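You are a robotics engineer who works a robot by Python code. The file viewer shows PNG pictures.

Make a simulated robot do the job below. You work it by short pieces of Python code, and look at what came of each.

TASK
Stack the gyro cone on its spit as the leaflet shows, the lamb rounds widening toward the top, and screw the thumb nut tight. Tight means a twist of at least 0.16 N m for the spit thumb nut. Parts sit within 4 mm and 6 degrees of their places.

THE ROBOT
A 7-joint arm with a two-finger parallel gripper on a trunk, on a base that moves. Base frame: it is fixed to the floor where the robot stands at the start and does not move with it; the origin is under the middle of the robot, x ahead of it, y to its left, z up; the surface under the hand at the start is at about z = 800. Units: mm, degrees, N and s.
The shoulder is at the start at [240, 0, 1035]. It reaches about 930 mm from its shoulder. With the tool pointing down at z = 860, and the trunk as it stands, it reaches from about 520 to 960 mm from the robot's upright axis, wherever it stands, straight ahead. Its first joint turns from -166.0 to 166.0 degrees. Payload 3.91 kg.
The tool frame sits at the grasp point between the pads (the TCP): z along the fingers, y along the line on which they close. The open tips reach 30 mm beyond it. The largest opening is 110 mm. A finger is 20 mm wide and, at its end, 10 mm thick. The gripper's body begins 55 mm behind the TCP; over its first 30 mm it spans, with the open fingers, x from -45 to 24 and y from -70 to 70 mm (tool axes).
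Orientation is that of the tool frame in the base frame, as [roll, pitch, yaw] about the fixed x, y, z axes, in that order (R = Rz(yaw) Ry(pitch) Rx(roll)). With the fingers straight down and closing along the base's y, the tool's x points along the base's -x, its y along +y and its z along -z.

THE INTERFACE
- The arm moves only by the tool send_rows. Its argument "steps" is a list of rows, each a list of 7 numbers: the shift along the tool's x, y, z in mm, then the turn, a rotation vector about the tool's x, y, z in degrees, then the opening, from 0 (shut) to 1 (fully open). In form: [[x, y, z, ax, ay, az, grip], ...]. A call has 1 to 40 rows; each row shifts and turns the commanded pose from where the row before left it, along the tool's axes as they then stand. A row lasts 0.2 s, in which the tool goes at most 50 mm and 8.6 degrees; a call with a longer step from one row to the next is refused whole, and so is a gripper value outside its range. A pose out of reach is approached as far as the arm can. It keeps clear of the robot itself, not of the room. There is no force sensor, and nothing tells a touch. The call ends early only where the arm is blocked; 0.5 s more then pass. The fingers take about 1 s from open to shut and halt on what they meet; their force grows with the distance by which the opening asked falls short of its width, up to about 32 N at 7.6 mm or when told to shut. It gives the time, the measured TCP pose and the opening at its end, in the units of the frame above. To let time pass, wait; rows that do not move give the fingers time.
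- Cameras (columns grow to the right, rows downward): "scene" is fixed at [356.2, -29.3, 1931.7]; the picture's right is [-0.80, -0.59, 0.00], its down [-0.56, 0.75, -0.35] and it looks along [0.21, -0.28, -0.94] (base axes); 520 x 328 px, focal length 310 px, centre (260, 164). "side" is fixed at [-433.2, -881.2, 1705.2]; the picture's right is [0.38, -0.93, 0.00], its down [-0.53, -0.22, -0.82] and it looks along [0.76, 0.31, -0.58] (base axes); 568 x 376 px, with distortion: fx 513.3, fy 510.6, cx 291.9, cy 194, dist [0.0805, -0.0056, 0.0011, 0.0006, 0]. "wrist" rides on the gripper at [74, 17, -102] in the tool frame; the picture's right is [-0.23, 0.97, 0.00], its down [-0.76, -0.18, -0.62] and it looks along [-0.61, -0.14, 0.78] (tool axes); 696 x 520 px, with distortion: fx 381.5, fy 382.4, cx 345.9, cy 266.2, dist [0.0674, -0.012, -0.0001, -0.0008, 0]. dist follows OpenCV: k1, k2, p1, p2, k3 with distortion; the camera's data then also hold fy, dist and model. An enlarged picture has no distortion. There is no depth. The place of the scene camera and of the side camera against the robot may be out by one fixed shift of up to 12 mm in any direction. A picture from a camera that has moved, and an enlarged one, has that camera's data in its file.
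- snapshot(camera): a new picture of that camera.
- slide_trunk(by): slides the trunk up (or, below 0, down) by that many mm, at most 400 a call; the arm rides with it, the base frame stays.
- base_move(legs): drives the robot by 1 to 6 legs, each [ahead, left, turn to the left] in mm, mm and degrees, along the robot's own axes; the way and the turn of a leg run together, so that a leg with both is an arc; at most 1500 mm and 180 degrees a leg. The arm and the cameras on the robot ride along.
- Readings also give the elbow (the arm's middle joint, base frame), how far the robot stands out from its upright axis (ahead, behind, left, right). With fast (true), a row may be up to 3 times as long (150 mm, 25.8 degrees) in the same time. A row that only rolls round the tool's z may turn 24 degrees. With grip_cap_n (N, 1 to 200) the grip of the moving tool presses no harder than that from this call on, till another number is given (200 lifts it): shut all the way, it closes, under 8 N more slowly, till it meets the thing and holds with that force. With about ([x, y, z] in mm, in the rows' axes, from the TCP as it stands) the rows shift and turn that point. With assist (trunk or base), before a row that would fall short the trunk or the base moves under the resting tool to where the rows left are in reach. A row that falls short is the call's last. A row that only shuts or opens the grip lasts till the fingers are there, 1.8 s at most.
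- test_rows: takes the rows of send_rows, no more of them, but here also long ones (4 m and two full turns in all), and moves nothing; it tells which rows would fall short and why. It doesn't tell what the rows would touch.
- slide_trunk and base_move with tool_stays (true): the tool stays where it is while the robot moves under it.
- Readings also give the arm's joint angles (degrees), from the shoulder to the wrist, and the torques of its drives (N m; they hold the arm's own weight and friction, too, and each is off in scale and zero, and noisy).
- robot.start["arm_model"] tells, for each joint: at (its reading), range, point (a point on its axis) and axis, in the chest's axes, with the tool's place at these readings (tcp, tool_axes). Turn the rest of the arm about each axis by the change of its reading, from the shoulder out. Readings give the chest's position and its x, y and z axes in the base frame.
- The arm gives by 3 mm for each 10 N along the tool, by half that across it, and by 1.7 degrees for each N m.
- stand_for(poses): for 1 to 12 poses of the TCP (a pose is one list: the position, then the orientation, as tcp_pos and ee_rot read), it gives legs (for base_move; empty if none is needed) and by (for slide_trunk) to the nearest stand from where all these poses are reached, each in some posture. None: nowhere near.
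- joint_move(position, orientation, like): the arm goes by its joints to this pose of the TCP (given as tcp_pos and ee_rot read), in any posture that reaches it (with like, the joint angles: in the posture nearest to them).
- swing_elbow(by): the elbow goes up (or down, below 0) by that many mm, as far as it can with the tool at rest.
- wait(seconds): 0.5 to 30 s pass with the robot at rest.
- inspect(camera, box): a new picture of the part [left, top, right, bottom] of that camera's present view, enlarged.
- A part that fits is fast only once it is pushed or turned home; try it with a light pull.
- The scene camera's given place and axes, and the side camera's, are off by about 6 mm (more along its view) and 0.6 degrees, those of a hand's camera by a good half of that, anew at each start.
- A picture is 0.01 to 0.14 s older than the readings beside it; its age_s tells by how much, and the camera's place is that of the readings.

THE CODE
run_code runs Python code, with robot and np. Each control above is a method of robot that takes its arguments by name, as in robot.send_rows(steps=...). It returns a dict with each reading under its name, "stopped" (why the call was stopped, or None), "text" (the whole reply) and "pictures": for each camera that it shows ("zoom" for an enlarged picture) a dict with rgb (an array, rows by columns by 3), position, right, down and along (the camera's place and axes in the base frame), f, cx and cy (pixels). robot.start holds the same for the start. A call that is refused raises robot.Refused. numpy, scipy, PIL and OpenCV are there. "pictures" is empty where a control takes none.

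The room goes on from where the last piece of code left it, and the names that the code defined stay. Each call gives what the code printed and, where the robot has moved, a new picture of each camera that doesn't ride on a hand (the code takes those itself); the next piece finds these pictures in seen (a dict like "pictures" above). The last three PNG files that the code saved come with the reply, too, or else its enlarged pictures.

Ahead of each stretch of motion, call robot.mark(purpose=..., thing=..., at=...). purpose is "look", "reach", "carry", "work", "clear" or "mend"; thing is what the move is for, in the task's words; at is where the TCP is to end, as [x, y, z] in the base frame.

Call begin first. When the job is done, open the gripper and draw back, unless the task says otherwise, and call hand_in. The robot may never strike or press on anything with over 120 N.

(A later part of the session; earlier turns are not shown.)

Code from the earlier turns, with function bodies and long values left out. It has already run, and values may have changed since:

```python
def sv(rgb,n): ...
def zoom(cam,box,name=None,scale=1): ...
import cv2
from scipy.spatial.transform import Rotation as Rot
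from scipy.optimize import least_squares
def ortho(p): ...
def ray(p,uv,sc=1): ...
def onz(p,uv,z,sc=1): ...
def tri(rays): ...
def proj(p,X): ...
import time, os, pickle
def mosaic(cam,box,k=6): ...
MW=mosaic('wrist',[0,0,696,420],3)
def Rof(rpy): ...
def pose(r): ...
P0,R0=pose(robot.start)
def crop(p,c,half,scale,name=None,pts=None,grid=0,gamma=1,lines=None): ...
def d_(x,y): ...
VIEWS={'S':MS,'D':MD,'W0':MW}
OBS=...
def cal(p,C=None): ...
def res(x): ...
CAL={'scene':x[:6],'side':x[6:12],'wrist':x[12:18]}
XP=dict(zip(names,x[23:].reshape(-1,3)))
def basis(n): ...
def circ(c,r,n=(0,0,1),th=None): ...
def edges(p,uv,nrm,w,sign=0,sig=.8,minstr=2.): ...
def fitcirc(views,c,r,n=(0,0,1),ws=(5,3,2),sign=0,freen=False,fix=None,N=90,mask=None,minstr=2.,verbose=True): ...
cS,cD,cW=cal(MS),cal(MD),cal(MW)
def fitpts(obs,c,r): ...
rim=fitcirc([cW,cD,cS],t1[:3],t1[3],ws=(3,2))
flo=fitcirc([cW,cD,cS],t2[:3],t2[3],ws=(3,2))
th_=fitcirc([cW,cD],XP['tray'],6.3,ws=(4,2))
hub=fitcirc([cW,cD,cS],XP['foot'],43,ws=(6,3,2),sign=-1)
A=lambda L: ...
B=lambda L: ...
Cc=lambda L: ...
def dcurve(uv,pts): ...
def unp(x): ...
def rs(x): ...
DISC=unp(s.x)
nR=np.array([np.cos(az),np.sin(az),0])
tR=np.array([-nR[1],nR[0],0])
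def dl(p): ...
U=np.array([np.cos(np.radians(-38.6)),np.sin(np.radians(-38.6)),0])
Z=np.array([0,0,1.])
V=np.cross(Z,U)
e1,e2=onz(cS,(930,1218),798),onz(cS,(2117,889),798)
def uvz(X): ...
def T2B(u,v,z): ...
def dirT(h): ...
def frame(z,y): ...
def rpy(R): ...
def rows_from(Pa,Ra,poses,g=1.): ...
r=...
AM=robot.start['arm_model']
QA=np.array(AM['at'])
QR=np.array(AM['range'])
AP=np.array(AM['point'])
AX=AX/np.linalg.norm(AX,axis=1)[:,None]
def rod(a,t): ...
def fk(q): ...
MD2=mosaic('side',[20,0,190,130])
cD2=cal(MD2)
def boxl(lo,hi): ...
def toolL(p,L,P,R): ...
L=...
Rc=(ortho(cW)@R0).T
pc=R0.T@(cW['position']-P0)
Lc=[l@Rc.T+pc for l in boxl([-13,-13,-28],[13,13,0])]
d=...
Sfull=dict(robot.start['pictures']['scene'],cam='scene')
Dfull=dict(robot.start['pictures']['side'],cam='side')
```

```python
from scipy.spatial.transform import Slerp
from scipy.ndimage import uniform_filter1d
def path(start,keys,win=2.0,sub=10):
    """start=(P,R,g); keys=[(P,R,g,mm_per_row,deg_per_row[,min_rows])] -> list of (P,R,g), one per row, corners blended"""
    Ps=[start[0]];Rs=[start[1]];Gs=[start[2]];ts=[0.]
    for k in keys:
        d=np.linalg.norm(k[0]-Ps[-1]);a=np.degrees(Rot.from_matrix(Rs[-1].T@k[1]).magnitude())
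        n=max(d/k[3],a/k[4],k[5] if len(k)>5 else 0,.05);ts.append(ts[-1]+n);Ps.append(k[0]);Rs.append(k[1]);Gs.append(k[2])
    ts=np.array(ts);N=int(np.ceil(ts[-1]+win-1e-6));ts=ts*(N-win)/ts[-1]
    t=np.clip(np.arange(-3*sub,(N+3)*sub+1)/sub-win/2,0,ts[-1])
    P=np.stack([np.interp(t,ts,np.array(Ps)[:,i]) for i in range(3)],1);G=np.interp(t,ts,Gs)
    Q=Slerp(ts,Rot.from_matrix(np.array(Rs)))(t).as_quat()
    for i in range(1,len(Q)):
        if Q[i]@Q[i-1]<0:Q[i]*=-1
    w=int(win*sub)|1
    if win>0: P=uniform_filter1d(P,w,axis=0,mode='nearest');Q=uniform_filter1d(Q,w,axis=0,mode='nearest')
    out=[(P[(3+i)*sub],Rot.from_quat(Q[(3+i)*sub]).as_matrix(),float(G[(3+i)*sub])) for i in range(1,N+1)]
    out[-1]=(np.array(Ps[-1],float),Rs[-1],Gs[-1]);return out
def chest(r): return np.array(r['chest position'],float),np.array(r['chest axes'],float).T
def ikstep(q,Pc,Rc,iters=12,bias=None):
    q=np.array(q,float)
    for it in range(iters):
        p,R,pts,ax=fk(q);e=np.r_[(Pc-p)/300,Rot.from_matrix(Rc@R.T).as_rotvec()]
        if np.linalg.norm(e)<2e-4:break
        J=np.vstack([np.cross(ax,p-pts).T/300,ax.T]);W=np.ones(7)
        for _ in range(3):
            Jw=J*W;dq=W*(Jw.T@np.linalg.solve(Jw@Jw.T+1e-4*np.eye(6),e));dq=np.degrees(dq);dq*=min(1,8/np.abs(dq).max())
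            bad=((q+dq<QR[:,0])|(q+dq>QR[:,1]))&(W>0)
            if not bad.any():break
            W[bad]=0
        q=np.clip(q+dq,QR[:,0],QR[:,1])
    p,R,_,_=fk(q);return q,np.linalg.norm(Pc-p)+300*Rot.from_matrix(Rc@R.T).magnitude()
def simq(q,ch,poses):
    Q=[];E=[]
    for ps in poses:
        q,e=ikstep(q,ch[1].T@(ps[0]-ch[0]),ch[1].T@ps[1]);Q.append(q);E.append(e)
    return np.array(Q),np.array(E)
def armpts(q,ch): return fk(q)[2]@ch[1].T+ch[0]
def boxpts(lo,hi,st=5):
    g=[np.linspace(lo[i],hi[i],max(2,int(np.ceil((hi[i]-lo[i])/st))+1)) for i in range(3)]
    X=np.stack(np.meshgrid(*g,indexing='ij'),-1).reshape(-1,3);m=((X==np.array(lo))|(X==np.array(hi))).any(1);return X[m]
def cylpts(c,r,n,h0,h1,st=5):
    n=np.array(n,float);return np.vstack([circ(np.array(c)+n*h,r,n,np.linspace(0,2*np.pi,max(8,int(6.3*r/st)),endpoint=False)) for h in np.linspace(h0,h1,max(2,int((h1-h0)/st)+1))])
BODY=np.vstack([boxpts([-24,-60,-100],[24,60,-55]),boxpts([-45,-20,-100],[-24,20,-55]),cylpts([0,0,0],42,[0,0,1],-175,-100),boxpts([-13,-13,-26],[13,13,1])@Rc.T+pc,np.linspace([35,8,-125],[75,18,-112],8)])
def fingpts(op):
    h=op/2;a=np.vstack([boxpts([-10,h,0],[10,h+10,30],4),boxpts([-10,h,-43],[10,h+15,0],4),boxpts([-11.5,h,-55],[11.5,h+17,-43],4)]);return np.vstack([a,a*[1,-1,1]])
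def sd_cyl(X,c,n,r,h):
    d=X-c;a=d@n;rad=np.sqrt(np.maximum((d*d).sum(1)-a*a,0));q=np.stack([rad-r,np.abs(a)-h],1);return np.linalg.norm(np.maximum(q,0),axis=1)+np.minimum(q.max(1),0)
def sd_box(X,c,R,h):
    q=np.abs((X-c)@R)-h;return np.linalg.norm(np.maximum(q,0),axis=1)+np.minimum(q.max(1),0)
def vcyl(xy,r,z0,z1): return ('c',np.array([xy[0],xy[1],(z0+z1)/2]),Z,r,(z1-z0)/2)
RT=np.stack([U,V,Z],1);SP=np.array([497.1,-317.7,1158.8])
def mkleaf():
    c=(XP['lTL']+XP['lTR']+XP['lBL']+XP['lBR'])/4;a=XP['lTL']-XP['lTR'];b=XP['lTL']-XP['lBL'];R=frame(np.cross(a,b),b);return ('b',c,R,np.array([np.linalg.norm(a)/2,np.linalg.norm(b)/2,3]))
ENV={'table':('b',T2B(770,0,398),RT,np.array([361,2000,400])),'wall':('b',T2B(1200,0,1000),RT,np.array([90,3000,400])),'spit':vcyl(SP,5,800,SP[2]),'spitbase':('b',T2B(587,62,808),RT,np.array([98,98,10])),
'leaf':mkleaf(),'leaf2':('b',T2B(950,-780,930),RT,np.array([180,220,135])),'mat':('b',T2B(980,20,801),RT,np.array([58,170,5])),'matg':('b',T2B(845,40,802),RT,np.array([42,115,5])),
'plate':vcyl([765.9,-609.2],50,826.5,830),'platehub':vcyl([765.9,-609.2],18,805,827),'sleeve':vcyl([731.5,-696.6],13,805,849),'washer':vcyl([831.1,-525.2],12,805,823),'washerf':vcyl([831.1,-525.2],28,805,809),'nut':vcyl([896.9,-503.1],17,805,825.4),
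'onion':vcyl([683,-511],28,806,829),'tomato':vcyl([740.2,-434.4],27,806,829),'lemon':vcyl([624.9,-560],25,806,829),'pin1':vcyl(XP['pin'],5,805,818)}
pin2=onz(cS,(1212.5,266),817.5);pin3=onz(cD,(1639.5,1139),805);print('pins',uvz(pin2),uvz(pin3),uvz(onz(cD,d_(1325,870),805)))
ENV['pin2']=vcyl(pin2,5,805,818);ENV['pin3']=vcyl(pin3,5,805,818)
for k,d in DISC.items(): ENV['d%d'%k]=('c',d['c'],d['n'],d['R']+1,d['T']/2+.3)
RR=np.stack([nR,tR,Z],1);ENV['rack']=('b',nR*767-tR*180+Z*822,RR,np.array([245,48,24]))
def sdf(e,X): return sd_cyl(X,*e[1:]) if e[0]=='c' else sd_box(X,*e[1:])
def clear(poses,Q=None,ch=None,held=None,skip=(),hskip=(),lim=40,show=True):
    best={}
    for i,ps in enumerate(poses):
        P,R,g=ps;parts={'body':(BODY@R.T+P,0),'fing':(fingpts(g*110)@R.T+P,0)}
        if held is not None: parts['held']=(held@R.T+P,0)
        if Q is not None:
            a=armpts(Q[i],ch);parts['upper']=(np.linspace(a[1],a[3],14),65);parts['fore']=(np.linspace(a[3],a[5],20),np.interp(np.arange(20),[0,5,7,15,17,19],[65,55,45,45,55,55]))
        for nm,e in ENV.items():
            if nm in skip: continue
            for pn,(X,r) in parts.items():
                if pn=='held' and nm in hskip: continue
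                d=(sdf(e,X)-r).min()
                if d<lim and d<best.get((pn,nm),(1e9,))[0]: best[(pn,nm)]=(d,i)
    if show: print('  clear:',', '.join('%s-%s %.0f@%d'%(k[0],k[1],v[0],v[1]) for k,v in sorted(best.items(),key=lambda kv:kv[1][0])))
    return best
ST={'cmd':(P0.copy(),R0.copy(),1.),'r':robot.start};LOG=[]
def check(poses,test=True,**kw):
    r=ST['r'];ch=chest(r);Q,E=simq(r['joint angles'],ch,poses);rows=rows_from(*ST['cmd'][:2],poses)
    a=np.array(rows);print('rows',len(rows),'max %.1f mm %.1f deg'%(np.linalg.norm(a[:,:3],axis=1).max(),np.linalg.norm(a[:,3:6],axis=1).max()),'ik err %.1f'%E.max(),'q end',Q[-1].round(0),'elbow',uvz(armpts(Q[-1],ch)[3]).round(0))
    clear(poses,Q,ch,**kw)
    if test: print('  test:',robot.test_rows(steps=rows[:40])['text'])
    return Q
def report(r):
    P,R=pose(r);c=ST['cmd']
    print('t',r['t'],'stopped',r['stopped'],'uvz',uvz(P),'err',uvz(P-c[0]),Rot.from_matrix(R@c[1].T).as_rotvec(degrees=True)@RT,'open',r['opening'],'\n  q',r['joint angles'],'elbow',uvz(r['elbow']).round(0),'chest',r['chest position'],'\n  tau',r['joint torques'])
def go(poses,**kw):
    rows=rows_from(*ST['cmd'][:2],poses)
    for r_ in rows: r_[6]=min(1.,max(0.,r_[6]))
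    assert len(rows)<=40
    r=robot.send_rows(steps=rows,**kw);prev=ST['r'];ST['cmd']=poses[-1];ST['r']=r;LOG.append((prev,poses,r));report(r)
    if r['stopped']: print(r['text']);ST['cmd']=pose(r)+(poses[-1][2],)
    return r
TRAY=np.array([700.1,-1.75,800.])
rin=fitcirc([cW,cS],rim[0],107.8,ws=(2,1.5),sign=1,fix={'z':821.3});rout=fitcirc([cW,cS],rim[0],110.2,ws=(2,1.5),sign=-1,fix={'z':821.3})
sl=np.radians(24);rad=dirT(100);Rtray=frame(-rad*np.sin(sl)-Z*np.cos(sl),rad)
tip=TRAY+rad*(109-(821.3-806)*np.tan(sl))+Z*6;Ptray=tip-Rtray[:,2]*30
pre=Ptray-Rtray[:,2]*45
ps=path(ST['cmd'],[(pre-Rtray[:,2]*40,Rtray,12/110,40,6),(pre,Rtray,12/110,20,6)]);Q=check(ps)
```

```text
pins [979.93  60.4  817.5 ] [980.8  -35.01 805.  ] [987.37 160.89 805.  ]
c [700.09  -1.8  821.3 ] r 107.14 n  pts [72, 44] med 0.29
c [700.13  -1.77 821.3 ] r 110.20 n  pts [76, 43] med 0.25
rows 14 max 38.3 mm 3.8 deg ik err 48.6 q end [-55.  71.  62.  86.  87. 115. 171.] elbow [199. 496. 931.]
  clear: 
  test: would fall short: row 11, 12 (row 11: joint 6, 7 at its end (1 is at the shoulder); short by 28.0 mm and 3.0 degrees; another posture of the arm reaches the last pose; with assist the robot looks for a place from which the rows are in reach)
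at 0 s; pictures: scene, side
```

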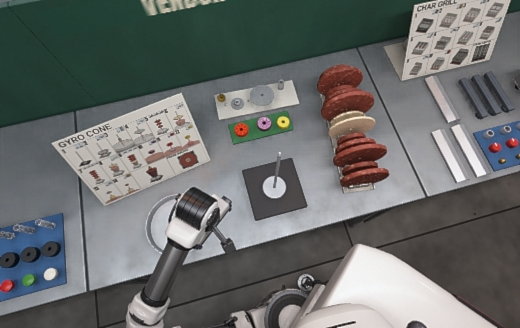

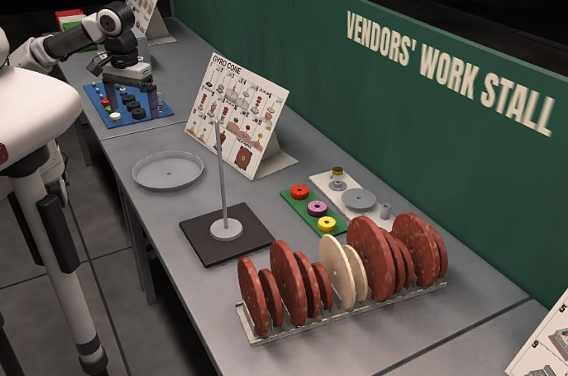

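```python
def margin(Q): 
    m=np.minimum(Q-QR[:,0],QR[:,1]-Q);return np.atleast_2d(m).min(0)
sl=np.radians(22.3)
def traypose(c,az,ys=1):
    rad=dirT(az);R=frame(-rad*np.sin(sl)-Z*np.cos(sl),rad*ys);tip=c+rad*(108.7-(21.3-5.5)*np.tan(sl))+Z*5.5;return tip-R[:,2]*30,R
ch0=chest(robot.start);q0=np.array(robot.start['joint angles'])
for dz in(0,120):
  for a1 in(130,150,170,190):
    for a2 in(90,110,130):
        ch=(ch0[0]+Z*dz,ch0[1]);q=q0
        if dz: 
            for k in range(1,7): q,_=ikstep(q,P0-ch0[0]-Z*dz*k/6,R0)
        P1,R1=traypose(TRAY,a1);P2,R2=traypose(SP+Z*12,a2)
        pa=path((P0,R0,1),[(P1-R1[:,2]*70,R1,.1,45,8),(P1,R1,.1,45,8)],win=0);Qa,Ea=simq(q,ch,pa)
        ch2=(ch0[0]+Z*120,ch0[1]);Pl=P1+Z*(120-dz)
        pb=path((Pl,R1,0),[(P1+Z*250+(P2-P1)*[.2,.2,0],R1,0,45,8),(P2,R2,0,45,8),(P2-Z*340,R2,0,45,8)],win=0);Qb,Eb=simq(Qa[-1],ch2,pb)
        print(dz,a1,a2,'err %.0f %.0f'%(Ea.max(),Eb.max()),'m',margin(Qa[-4:])[[1,3,5,6]].round(0),margin(Qb)[[1,3,5,6]].round(0),'elb',uvz(armpts(Qa[-1],ch)[3]).round(0),uvz(armpts(Qb[-1],ch2)[3]).round(0))
```

```text
0 130 90 err 0 0 m [52. 37.  4. 25.] [34. 25.  6. 31.] elb [112. 469. 881.] [292. 449. 980.]
0 130 110 err 0 0 m [52. 37.  4. 25.] [33. 13.  6. 31.] elb [112. 469. 881.] [245. 466. 988.]
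0 130 130 err 0 0 m [52. 37.  4. 25.] [27.  2.  6. 30.] elb [112. 469. 881.] [ 232.  485. 1026.]
0 150 90 err 0 0 m [51. 25.  8. 48.] [33. 24.  9. 33.] elb [ 66. 448. 868.] [292. 449. 980.]
0 150 110 err 0 0 m [51. 25.  8. 48.] [32. 13. 11. 53.] elb [ 66. 448. 868.] [245. 465. 986.]
0 150 130 err 0 0 m [51. 25.  8. 48.] [28.  2. 11. 53.] elb [ 66. 448. 868.] [ 231.  484. 1023.]
0 170 90 err 0 0 m [49. 14. 14. 73.] [33. 14.  9. 33.] elb [ 30. 435. 878.] [292. 450. 981.]
0 170 110 err 0 0 m [49. 14. 14. 73.] [32. 13. 15. 57.] elb [ 30. 435. 878.] [245. 465. 987.]
0 170 130 err 0 0 m [49. 14. 14. 73.] [29.  2. 16. 79.] elb [ 30. 435. 878.] [ 231.  483. 1021.]
0 190 90 err 0 0 m [ 43.   4.  21. 101.] [32.  5. 10. 33.] elb [ 15. 448. 923.] [292. 452. 986.]
0 190 110 err 0 0 m [ 43.   4.  21. 101.] [31.  4. 16. 57.] elb [ 15. 448. 923.] [246. 468. 992.]
0 190 130 err 0 0 m [ 43.   4.  21. 101.] [27.  2. 20. 87.] elb [ 15. 448. 923.] [ 232.  485. 1025.]
120 130 90 err 0 0 m [56. 35. 17. 17.] [30. 25. 11. 22.] elb [ 92. 450. 976.] [ 296.  464. 1012.]
120 130 110 err 0 0 m [56. 35. 17. 17.] [28. 13. 12. 22.] elb [ 92. 450. 976.] [ 253.  483. 1028.]
120 130 130 err 0 0 m [56. 35. 17. 17.] [24.  2. 12. 22.] elb [ 92. 450. 976.] [ 247.  497. 1073.]
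120 150 90 err 0 0 m [57. 22. 20. 40.] [31. 23. 12. 33.] elb [ 44. 420. 961.] [ 294.  459. 1001.]
120 150 110 err 0 0 m [57. 22. 20. 40.] [30. 13. 15. 45.] elb [ 44. 420. 961.] [ 249.  477. 1013.]
120 150 130 err 0 0 m [57. 22. 20. 40.] [25.  2. 15. 44.] elb [ 44. 420. 961.] [ 241.  493. 1055.]
120 170 90 err 0 0 m [56. 12. 24. 66.] [32. 12. 10. 33.] elb [ 10. 399. 961.] [292. 453. 986.]
120 170 110 err 0 0 m [56. 12. 24. 66.] [32. 12. 16. 57.] elb [ 10. 399. 961.] [246. 469. 994.]
120 170 130 err 0 0 m [56. 12. 24. 66.] [27.  2. 17. 70.] elb [ 10. 399. 961.] [ 233.  487. 1030.]
120 190 90 err 0 0 m [52.  3. 27. 96.] [35.  4.  8. 33.] elb [  0. 406. 981.] [291. 443. 969.]
120 190 110 err 0 0 m [52.  3. 27. 96.] [33.  3. 13. 56.] elb [  0. 406. 981.] [242. 457. 971.]
120 190 130 err 0 0 m [52.  3. 27. 96.] [30.  2. 16. 85.] elb [  0. 406. 981.] [ 225.  475. 1001.]
at 0 s; pictures: none, as the robot has not moved
```

```python
P1,R1=traypose(TRAY,155)
ps=path(ST['cmd'],[(P1-R1[:,2]*85,R1,14/110,42,6),(P1-R1[:,2]*42,R1,11/110,22,6)]);Q=check(ps)
t=robot.test_rows(steps=rows_from(*ST['cmd'][:2],ps+[(P1,R1,.1)]))['text'];print(t)
if t=='every row is in reach':
    robot.mark(purpose='reach',thing='drip tray',at=P1.round(0).tolist())
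    r=go(ps)
```

```text
rows 12 max 39.2 mm 4.4 deg ik err 0.1 q end [-81.  64.  69. 122.  92. 101. 118.] elbow [ 51. 451. 888.]
  clear: 
  test: every row is in reach
every row is in reach
t 3.3 stopped None uvz [429.74 490.08 871.4 ] err [-1.09 -0.08 -0.72] [0.22 0.01 0.1 ] open 10.4 
  q [-86.7, 81.3, 80.9, 122.1, 82.2, 82.6, 118.6] elbow [ 11. 462. 985.] chest [139.9, 0.1, 1033.9] 
  tau [0.44, 14.09, -8.91, -0.18, -0.12, -0.52, -0.1]
at 3 s; pictures: scene, side
```

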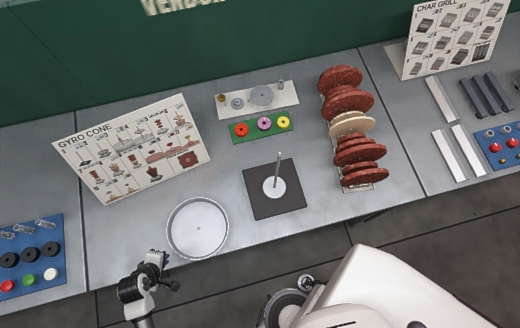

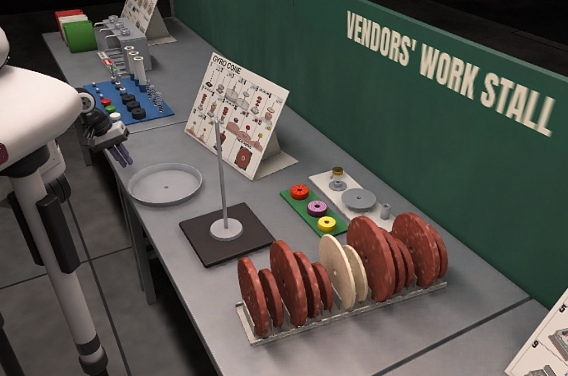

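```python
def wmos(box=[0,0,696,420],k=3):
    m=mosaic('wrist',box,k);m['tool']=pose(ST['r']);return m
W1=wmos();P,R=W1['tool']
print(R.T@(W1['position']-P),Rot.from_matrix((ortho(W1)@R).T@(ortho(MW)@R0)).as_rotvec(degrees=True))
c1=cal(W1)
L=[proj(c1,circ(rim[0],110.2)),proj(c1,circ(rim[0],107.15)),proj(c1,circ(TRAY,98.4)),proj(c1,circ(TRAY,6.35))]
crop(c1,(1028,623),(1028,623),.7,'a.png',lines=L,grid=200)
S4=mosaic('scene',[120,180,240,280]);D4=mosaic('side',[85,115,210,215])
c=cal(S4);h,w=c['rgb'].shape[:2];FL=lambda op:boxl([-10,op/2,0],[10,op/2+10,30])+boxl([-10,-op/2-10,0],[10,-op/2,30])
crop(c,(w//2,h//2),(w//2,h//2),1.5,'b.png',lines=toolL(c,FL(10.4),P,R),grid=50)
c=cal(D4);h,w=c['rgb'].shape[:2]
crop(c,(w//2,h//2),(w//2,h//2),1.5,'c.png',lines=toolL(c,FL(10.4),P,R),grid=50)
```

```text
[  74.4    19.3  -102.45] [0.09 0.02 0.06]
at 3 s; pictures: a.png, b.png, c.png
```

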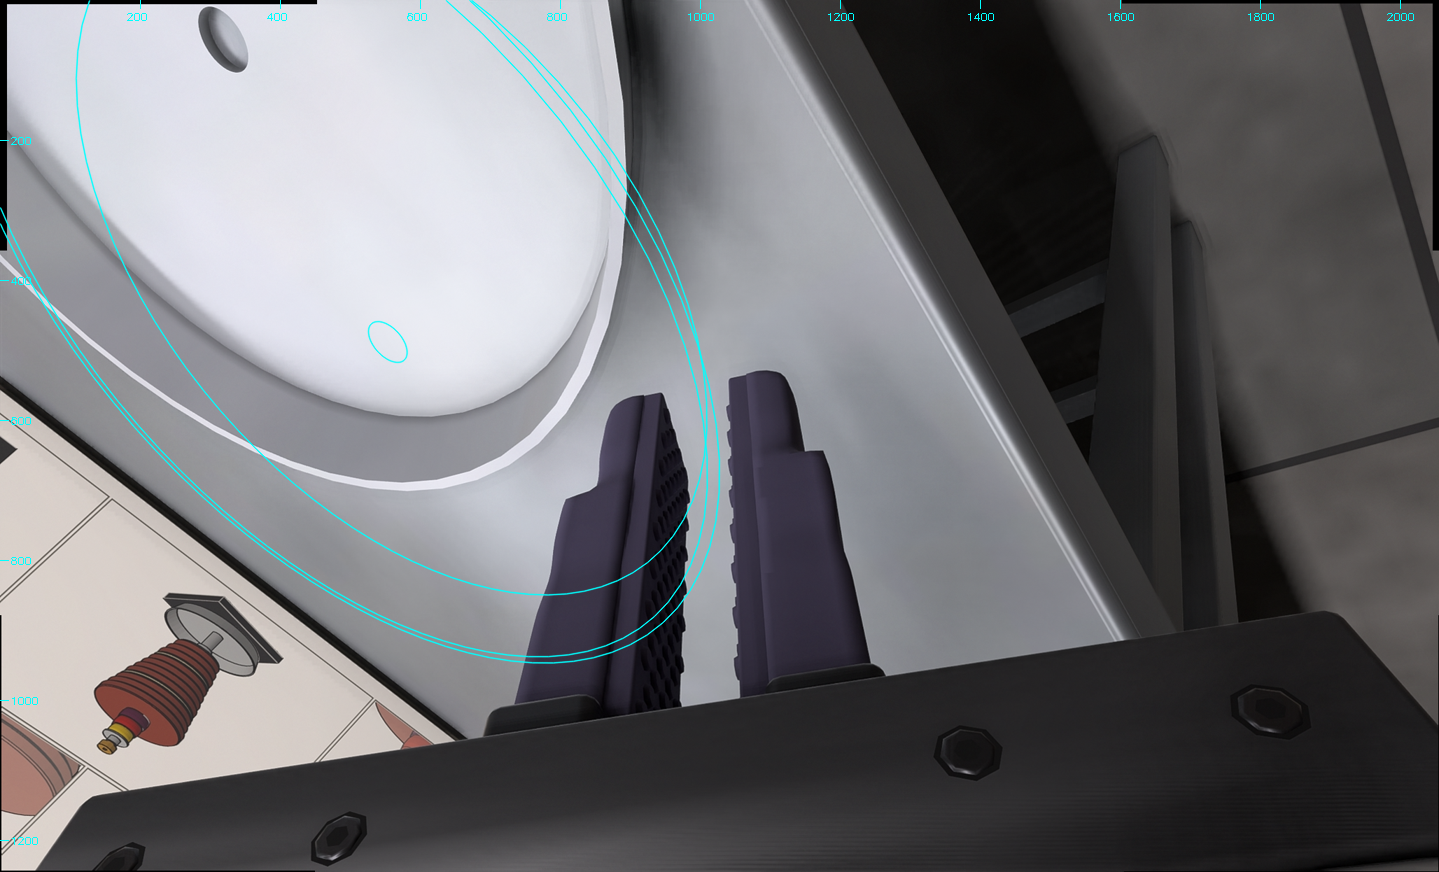

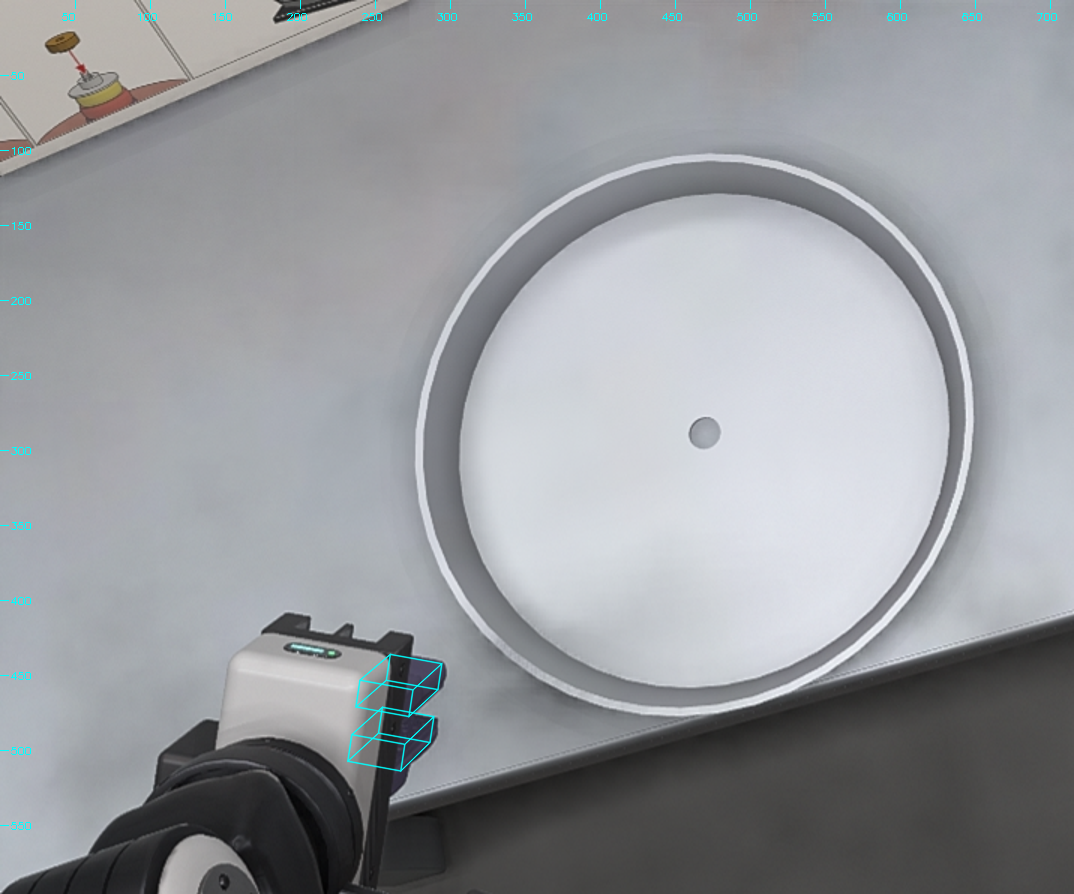

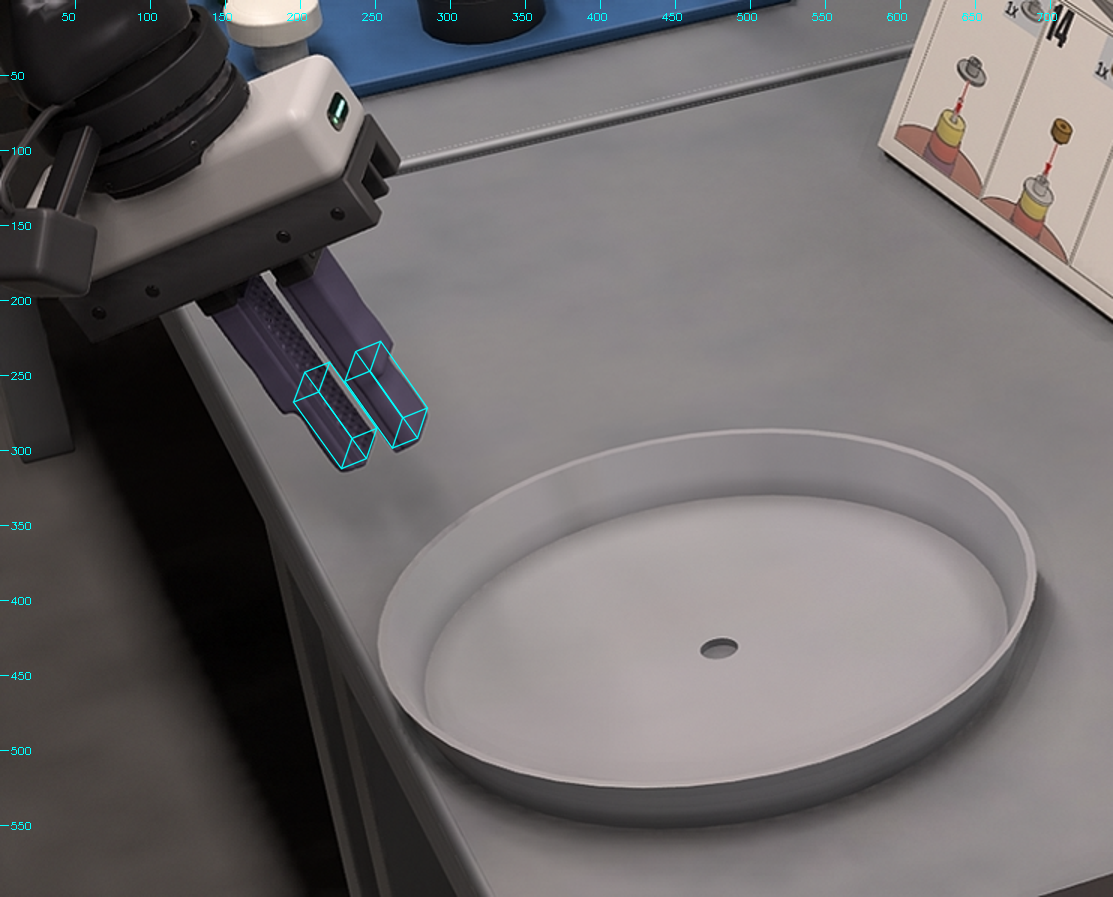

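```python
cS4,cD4=cal(S4),cal(D4)
h0,e=tri([ray(cS4,(704/1.5,433/1.5)),ray(cD4,(719/1.5,648/1.5)),ray(c1,(223/.7,39/.7))]);print(h0,e,uvz(h0),'shift',uvz(h0-TRAY))
hh=fitcirc([cS4,cD4],h0,6.35,ws=(4,2))
rim2=fitcirc([cS4,cD4],hh[0]+Z*21.3,110.2,ws=(3,2),sign=-1,freen=True)
hw=fitcirc([c1],hh[0],6.35,ws=(15,6,3),fix={'r':6.35})
rw=fitcirc([c1],rim2[0],110.2,ws=(10,5,3),sign=-1,fix={'r':110.2},N=240)
fw=fitcirc([c1],hh[0],98.4,ws=(10,5,3),sign=-1,fix={'r':98.4},N=240)
a=np.asarray(seen['scene']['rgb'],float);b=np.asarray(robot.start['pictures']['scene']['rgb'],float)
a2=np.asarray(seen['side']['rgb'],float);b2=np.asarray(robot.start['pictures']['side']['rgb'],float)
sv(cv2.resize(np.clip(np.abs(a-b)*3,0,255),None,fx=2,fy=2),'a.png');sv(cv2.resize(np.clip(np.abs(a2-b2)*3,0,255),None,fx=2,fy=2),'b.png')
crop(c1,(1028,623),(1028,623),.7,'c.png',lines=[proj(c1,circ(rim2[0],110.2)),proj(c1,circ(hh[0],98.4)),proj(c1,circ(hh[0],6.35))]+toolL(c1,FL(10.4),P,R),grid=200)
```

```text
[631.95 -36.67 801.  ] [0.4252449857722349, 0.3542829400869427, 0.7208998774614376] [516.76 365.61 801.  ] shift [-31.48 -69.8    1.  ]
c [631.69 -36.69 800.81] r 6.38 n  pts [90, 90] med 0.11
c [631.62 -36.64 821.93] r 110.42 n [0.002, 0.003, 1.0] pts [90, 90] med 0.10
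c [630.97 -33.12 804.77] r 6.35 n  pts [85] med 0.08
c [630.05 -33.62 825.82] r 110.20 n  pts [105] med 0.26
c [630.05 -33.49 804.97] r 98.40 n  pts [102] med 0.16
at 3 s; pictures: a.png, b.png, c.png
```

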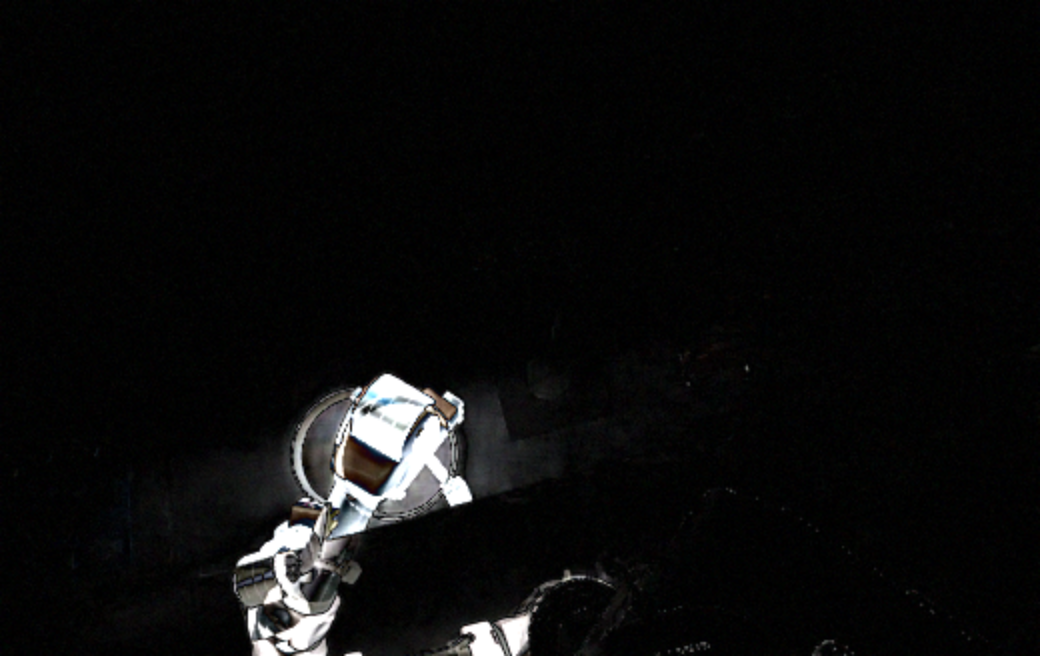

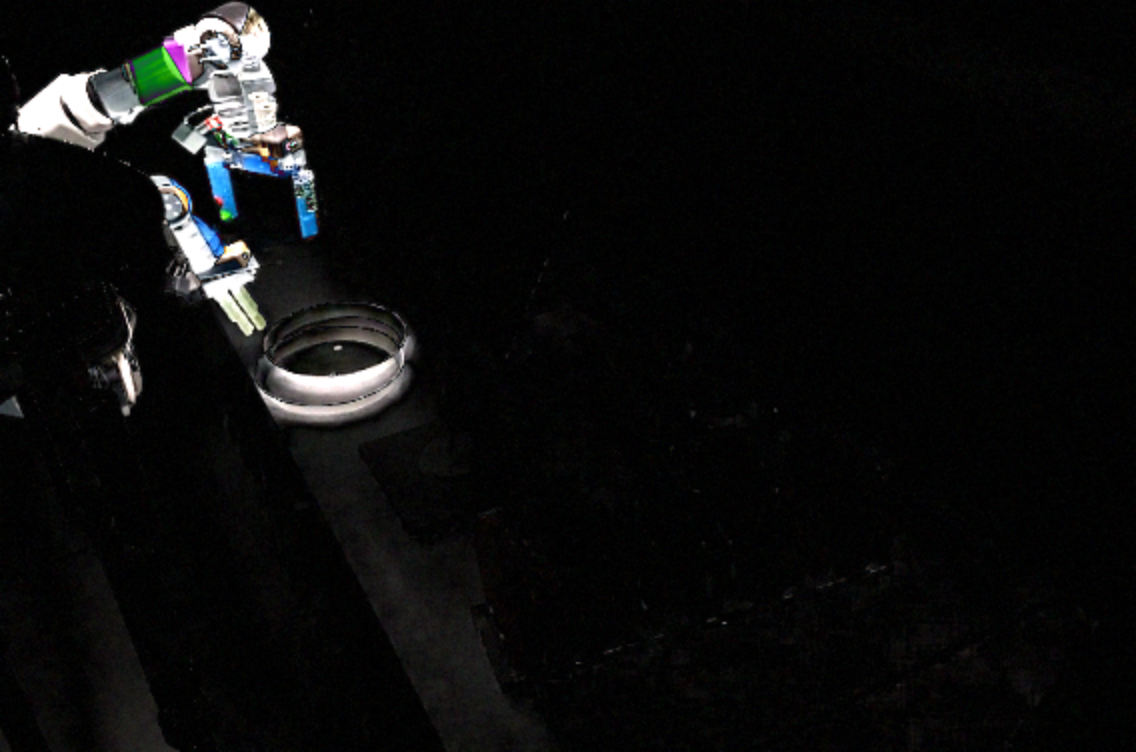

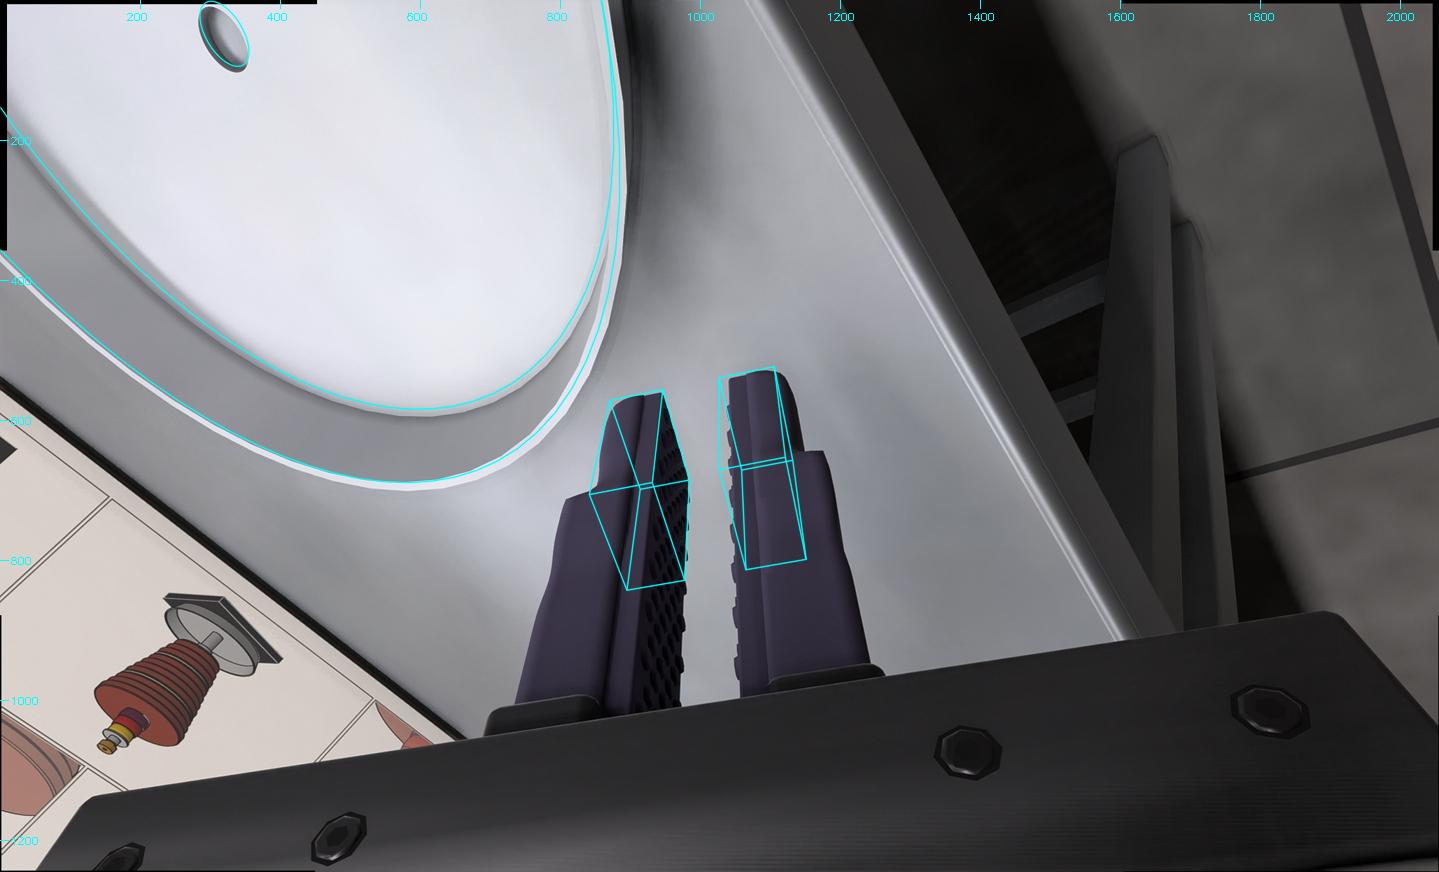

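```python
a=crop(c1,(1000,560),(150,110),3.3,grid=20,gamma=.6);sv(a,'a.png')
a=crop(cD4,(245,270),(60,55),5,grid=10,gamma=.5);b=crop(cS4,(275,470),(60,55),5,grid=10,gamma=.5);sv(np.hstack([a,b]),'b.png')
a=crop(c1,(155,710),(40,40),5,grid=10);b=crop(cS,(575,797),(40,40),5,grid=10);c=crop(cD,d_(632,685),(40,40),5,grid=10)
a2=crop(c1,(152,1066),(40,40),5,grid=10);b2=crop(cS,(622,665),(40,40),5,grid=10);c2=crop(cD,d_(737,612),(40,40),5,grid=10)
sv(np.vstack([np.hstack([a,b,c]),np.hstack([a2,b2,c2])]),'c.png')
```

```text
at 3 s; pictures: a.png, b.png, c.png
```

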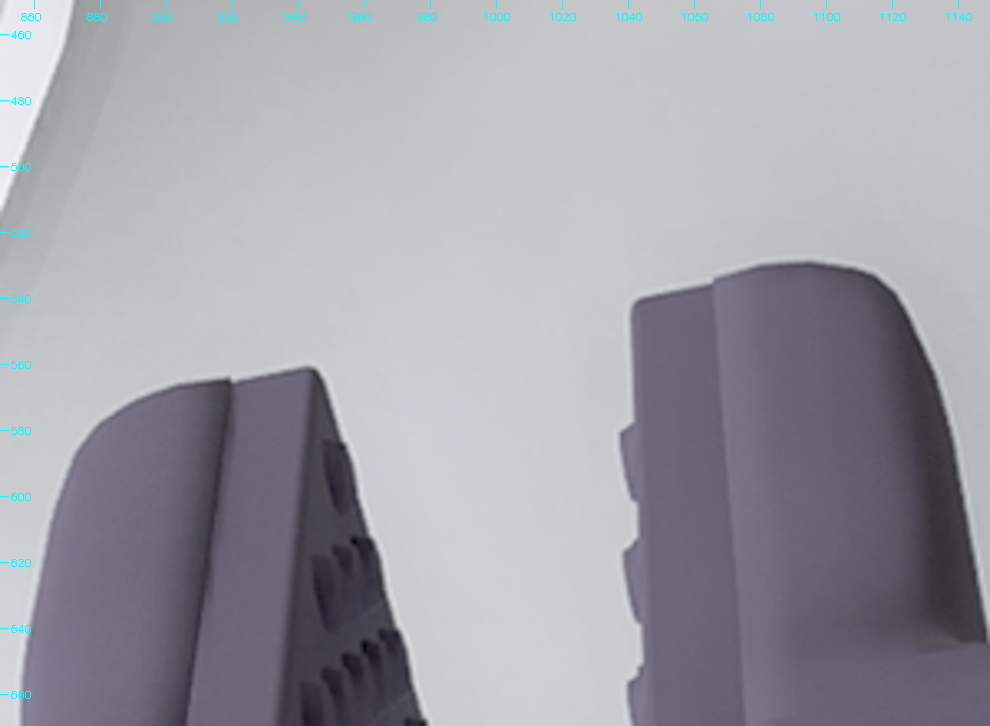

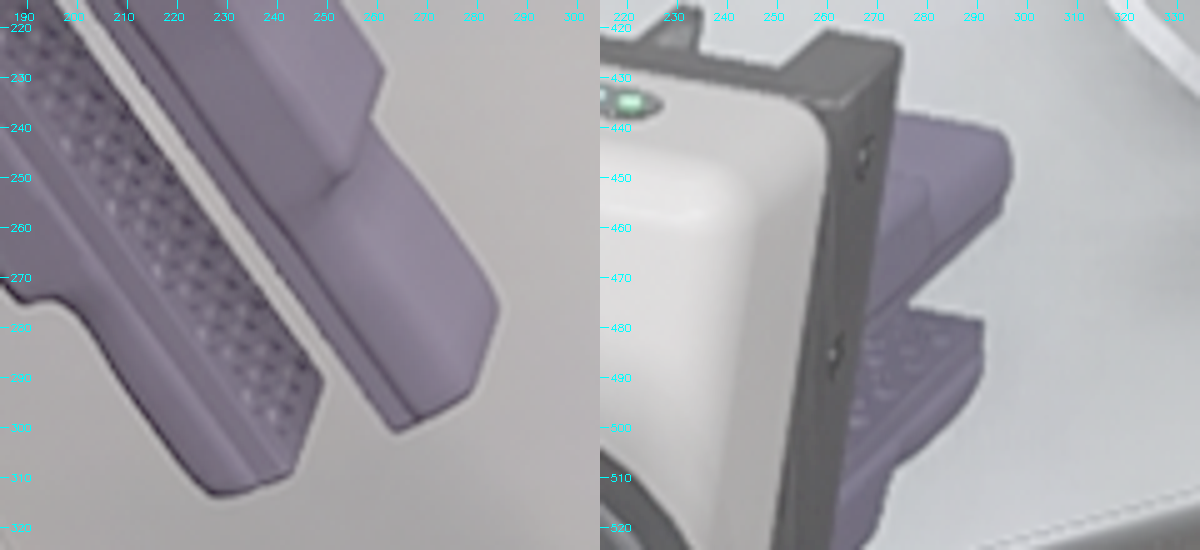

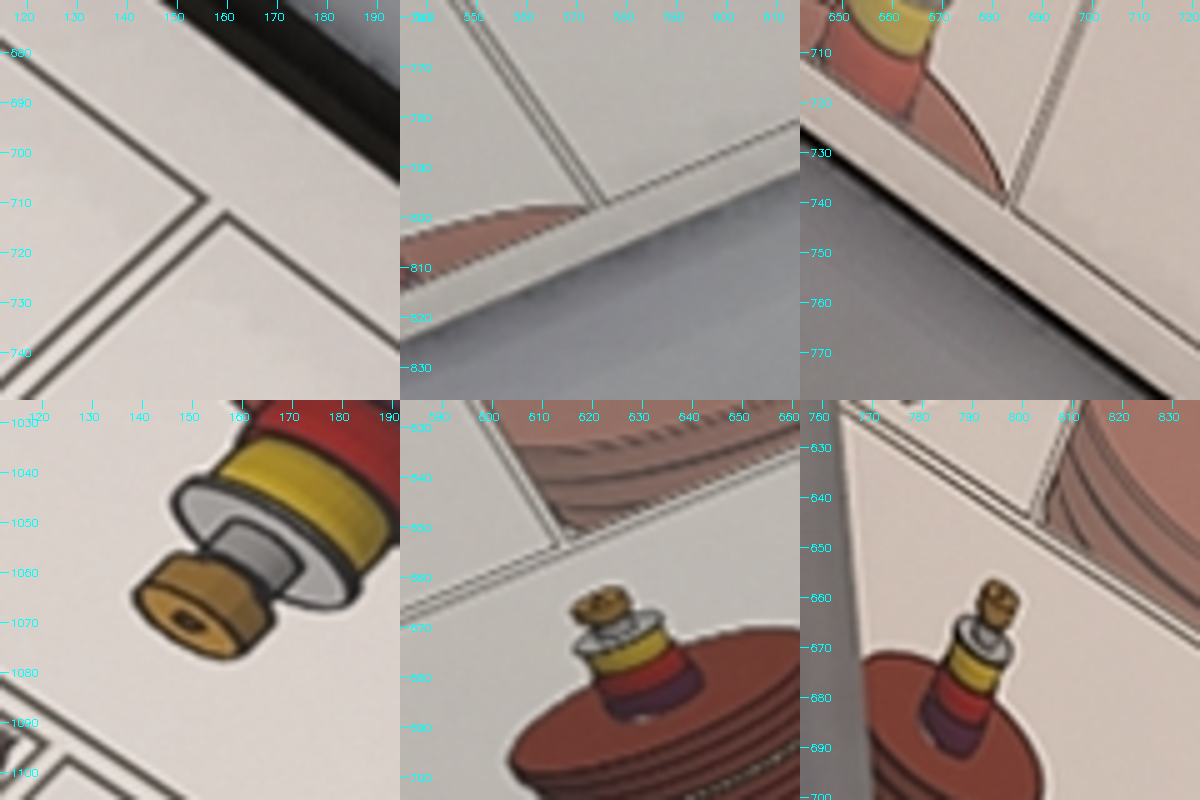

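```python
from scipy.sparse import lil_matrix
MOUNTS=[]
def addmount(w):
    P,R=w['tool'];MOUNTS.append((R.T@(w['position']-P),(ortho(w)@R).T))
addmount(MW);addmount(W1)
def M0(): return np.mean([m[0] for m in MOUNTS],0),Rot.from_matrix(np.array([m[1] for m in MOUNTS])).mean().as_matrix()
def toolest(w):
    P,R=w['tool'];p0,r0=M0();R2=ortho(w).T@r0.T;Rm=Rot.from_matrix(np.array([R,R2])).mean().as_matrix();return (P+w['position']-Rm@p0)/2,Rm
PC0,RC0=M0()
def cal(p,C=None,dk=None):
    C=C or CAL; c=C[p['cam']]; q=dict(p)
    if p['cam']=='wrist':
        if 'te' not in p: p['te']=toolest(p)
        Pt,Rt=p['te']
        if dk is not None: Pt=Pt+dk[:3];Rt=Rot.from_rotvec(dk[3:],degrees=True).as_matrix()@Rt
        R=(Rt@Rot.from_rotvec(c[3:],degrees=True).as_matrix()@RC0).T; q['position']=Pt+Rt@(PC0+c[:3]);q['T']=(Pt,Rt)
    else:
        R=ortho(p)@Rot.from_rotvec(c[3:],degrees=True).as_matrix().T; q['position']=np.array(p['position'])+c[:3]
    q['right'],q['down'],q['along']=R; return q
VIEWS.update(S4=S4,D4=D4,W1=W1)
OBS['lp']={'W1':(158,710.7),'S':(575,797.7),'D':(683.5,740.7)};OBS['lnut']={'W1':(149.3,1069.7),'S':(621.3,664.5),'D':(795.5,659.3)}
XP['lp']=tri([ray(cS,OBS['lp']['S']),ray(cD,OBS['lp']['D'])])[0];XP['lnut']=tri([ray(cS,OBS['lnut']['S']),ray(cD,OBS['lnut']['D'])])[0]
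for k in('tray','foot'): OBS.pop(k,None)
# (view, wrist view of that stop, opening, x sign, y sign, uv)
TIPOBS=[('W0','W0',110.1,1,-1,(579.5,635)),('W0','W0',110.1,-1,-1,(641,750)),('W0','W0',110.1,1,1,(1451.5,456)),('W0','W0',110.1,-1,1,(1450.5,597)),('D','W0',110.1,1,1,(148,541)),('D','W0',110.1,-1,1,(174,523)),
('W1','W1',10.4,1,-1,(945.7,560.3)),('W1','W1',10.4,1,1,(1040.6,540.5)),('D4','W1',10.4,1,1,(243,509-200)),('D4','W1',10.4,-1,1,(249.6,290.5)),('D4','W1',10.4,1,-1,(264,301.3)),('S4','W1',10.4,1,1,(291.5,478.7)),('S4','W1',10.4,-1,1,(276,475.5))][:-1]
def nm(p):
    for k,v in VIEWS.items():
        if v['rgb'] is p['rgb']: return k
CIRC={}
def addcirc(name,*fits,rg=None,zg=None,step=4):
    CIRC[name]=dict(c=fits[0][0].copy(),r=fits[0][1],rg=rg or name,zg=zg,data=[(nm(d[0]),d[1][::step],d[2][::step],d[3][::step]) for f in fits for d in f[3] if len(d[1])>3])
flo2=fitcirc([cS4,cD4],hh[0],98.4,ws=(3,2),sign=-1)
addcirc('rim0',rout,fitcirc([cD],rout[0],110.2,ws=(2,1.5),sign=-1,fix={'z':821.3}),rg='rim',zg='rim');addcirc('flo0',flo,rg='flo',zg='flo');addcirc('hole0',th_,rg='hole',zg='flo',step=10)
addcirc('rim1',rim2,rw,rg='rim',zg='rim');addcirc('flo1',flo2,fw,rg='flo',zg='flo');addcirc('hole1',hh,hw,rg='hole',zg='flo',step=10);addcirc('hub',hub)
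def BA(verbose=True):
    global CAL
    pn=list(OBS);cn=list(CIRC);wv=[k for k,v in VIEWS.items() if v['cam']=='wrist']
    i0=23;i1=i0+3*len(pn);i2=i1+4*len(cn)
    def un(x):
        C={'scene':x[:6],'side':x[6:12],'wrist':x[12:18]};dk=dict(zip(wv,x[i2:].reshape(-1,6)))
        return C,dict(zip(pn,x[i0:i1].reshape(-1,3))),dict(zip(cn,x[i1:i2].reshape(-1,4))),{k:cal(v,C,dk.get(k)) for k,v in VIEWS.items()}
    def res(x,lab=None):
        C,X,K,Vw=un(x);sh=x[18:21];g=x[21:23];r=[]
        def add(l,v):
            r.append(np.atleast_1d(v))
            if lab is not None: lab.append((l,np.atleast_1d(v)))
        for v in Vw:
            ns=[n for n in pn if v in OBS[n]]
            if ns: add('pts '+v,((proj(Vw[v],np.array([X[n] for n in ns]))-np.array([OBS[n][v] for n in ns]))/1.).ravel())
        for v,w,op,sx,sy,uv in TIPOBS:
            Pt,Rt=Vw[w]['T'];add('tip '+v,(proj(Vw[v],Rt@np.array([10*sx,sy*(op/2+g[0]),g[1]])+Pt)[0]-uv)/1.2)
        for n in cn:
            for v,t,e,nr in CIRC[n]['data']: add(n+' '+v,np.sum((proj(Vw[v],circ(K[n][:3],K[n][3],th=t))-e)*nr,1)/1.2)
            for m in cn:
                if m<n and CIRC[m]['rg']==CIRC[n]['rg']: add('rg',(K[n][3]-K[m][3])/.1)
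                if m<n and CIRC[m]['zg'] and CIRC[m]['zg']==CIRC[n]['zg']: add('zg',(K[n][2]-K[m][2])/.2)
        for a,b in CONC: add('conc',(K[a][:2]-K[b][:2])/.15)
        add('prior',np.r_[(x[:3]-sh)/4,x[3:6]/.4,(x[6:9]-sh)/4,x[9:12]/.4,x[12:15]/2.5,x[15:18]/.25,sh/6,(g[0]-.9)/.3,(g[1]-30)/.3])
        add('dk',(x[i2:].reshape(-1,6)/[.35,.35,.35,.06,.06,.06]).ravel())
        add('geo',np.r_[(X['spit_top'][:2]-K['hub'][:2])/.4,(X['lTL'][2]-X['lTR'][2])/.6,(X['lBL'][2]-X['lBR'][2])/.6])
        return np.concatenate(r)
    x0=np.r_[CAL['scene'],CAL['side'],CAL['wrist'],0,0,0,.9,30,np.ravel([XP[n] for n in pn]),np.ravel([np.r_[CIRC[n]['c'],CIRC[n]['r']] for n in cn]),np.zeros(6*len(wv))]
    s=least_squares(res,x0,loss='soft_l1',max_nfev=12,x_scale='jac');x=s.x;sd=np.sqrt(np.diag(np.linalg.pinv(s.jac.T@s.jac)))
    CAL,X,K,Vw=un(x);XP.update(X)
    for n in cn: CIRC[n]['c'],CIRC[n]['r']=K[n][:3],K[n][3]
    print('cal',x[:23],'\nsd',sd[:23],'\ndk',x[i2:].reshape(-1,6))
    if verbose:
        lab=[];res(x,lab);print([(l,round(float(np.sqrt(np.mean(v**2))),1)) for l,v in lab if np.sqrt(np.mean(v**2))>.7])
        for i,n in enumerate(cn): print(n,K[n],sd[i1+4*i:i1+4*i+4])
        print('spit',XP['spit_top'],sd[i0+3*pn.index('spit_top'):][:3])
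    return Vw
CONC=[('rim0','flo0'),('hole0','flo0'),('rim1','flo1'),('hole1','flo1')]
t0=time.time();VW=BA();print(time.time()-t0)
```

```text
c [631.75 -36.72 800.38] r 98.66 n  pts [90, 62] med 0.10
c [699.92  -1.7  821.3 ] r 110.25 n  pts [90] med 0.15
cal [-3.06  0.69  1.72 -0.02  0.07 -0.27 -1.72 -0.81 -3.34 -0.35 -0.03 -0.12  0.43 -0.33  0.77  0.04  0.02 -0.36 -1.96 -0.05 -0.59  1.03 30.08] 
sd [1.78 1.75 2.42 0.08 0.09 0.11 3.14 3.22 2.54 0.06 0.06 0.11 0.26 0.31 0.48 0.09 0.09 0.1  3.18 3.09 3.55 0.13 0.31] 
dk [[-0.1  -0.06  0.54  0.   -0.01  0.02]
 [-0.6  -0.99 -1.33  0.27  0.08  0.16]]
[('pts S', 2.1), ('pts W1', 222.2), ('tip W0', 2.0), ('tip W0', 2.1), ('tip D', 1.1), ('tip D', 0.7), ('tip W1', 1.0), ('rg', 1.0), ('rg', 1.2), ('dk', 2.2)]
rim0 [699.9   -1.75 821.66 110.31] [0.8  0.67 1.37 0.32]
flo0 [699.9   -1.78 800.54  98.51] [0.8  0.68 1.41 0.29]
hole0 [699.89  -1.79 800.56   6.38] [0.81 0.68 1.41 0.1 ]
rim1 [631.94 -36.22 821.77 110.41] [0.68 0.64 1.36 0.31]
flo1 [631.95 -36.29 800.58  98.63] [0.69 0.64 1.4  0.28]
hole1 [631.92 -36.35 800.6    6.4 ] [0.71 0.64 1.41 0.06]
hub [ 497.29 -317.58  828.39   42.13] [0.79 0.99 1.36 0.14]
spit [ 497.28 -317.59 1158.78] [0.84 1.03 1.09]
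6.352404356002808
at 3 s; pictures: none, as the robot has not moved
```

```python
b=crop(cS,(777,710),(20,20),10,grid=5);c=crop(cD,d_(754,773),(20,20),10,grid=5)
X,e=tri([ray(cS,(777,710)),ray(cal(W1),(158,710.7))]);print(X,e,proj(cD,X))
sv(np.hstack([b,c]),'a.png')
OBS.pop('lp');VW=BA()
for v,w,op,sx,sy,uv in TIPOBS:
    Pt,Rt=VW[w]['T'];print(v,sx,sy,proj(VW[v],Rt@np.array([10*sx,sy*(op/2+1),30])+Pt)[0]-uv)
```

```text
[ 833.37 -140.61  811.89] [0.31750162026739037, 0.3175016202673772] [[811.37 831.01]]
cal [-2.44  1.4   1.82 -0.01  0.06 -0.29 -1.96 -0.74 -4.38 -0.29 -0.06 -0.13  0.51 -0.87  0.97 -0.12 -0.06 -0.43 -1.81  0.26 -0.9   0.94 29.99] 
sd [1.75 1.72 2.46 0.08 0.09 0.1  2.84 2.92 2.68 0.05 0.06 0.1  0.24 0.24 0.45 0.07 0.08 0.09 3.07 3.08 3.75 0.11 0.3 ] 
dk [[-0.12 -0.02  0.97 -0.01 -0.   -0.  ]
 [ 0.03 -0.13 -1.    0.11  0.03  0.02]]
[('tip W0', 2.1), ('tip W0', 2.0), ('tip D', 0.9), ('tip D', 1.0), ('dk', 1.3)]
rim0 [700.5   -0.94 822.09 110.36] [0.54 0.41 1.45 0.25]
flo0 [700.5   -0.95 800.97  98.54] [0.54 0.41 1.46 0.23]
hole0 [700.49  -0.96 800.98   6.38] [0.55 0.42 1.46 0.1 ]
rim1 [632.58 -35.43 822.15 110.4 ] [0.45 0.41 1.44 0.25]
flo1 [632.6  -35.47 801.    98.59] [0.46 0.41 1.46 0.23]
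hole1 [632.58 -35.5  801.     6.39] [0.46 0.42 1.46 0.06]
hub [ 497.93 -316.76  828.3    42.1 ] [0.73 0.94 1.45 0.13]
spit [ 497.96 -316.83 1158.58] [0.8  0.98 1.46]
W0 1 -1 [-0.77 -0.06]
W0 -1 -1 [1.3  3.17]
W0 1 1 [ 0.74 -0.58]
W0 -1 1 [0.47 3.32]
D 1 1 [-1.29  1.05]
D -1 1 [1.61 0.41]
W1 1 -1 [-1.   -0.57]
W1 1 1 [ 0.46 -0.58]
D4 1 1 [0.16 0.76]
D4 -1 1 [ 0.5  -0.91]
D4 1 -1 [-0.17  0.15]
S4 1 1 [ 0.18 -0.25]
at 3 s; pictures: a.png
```

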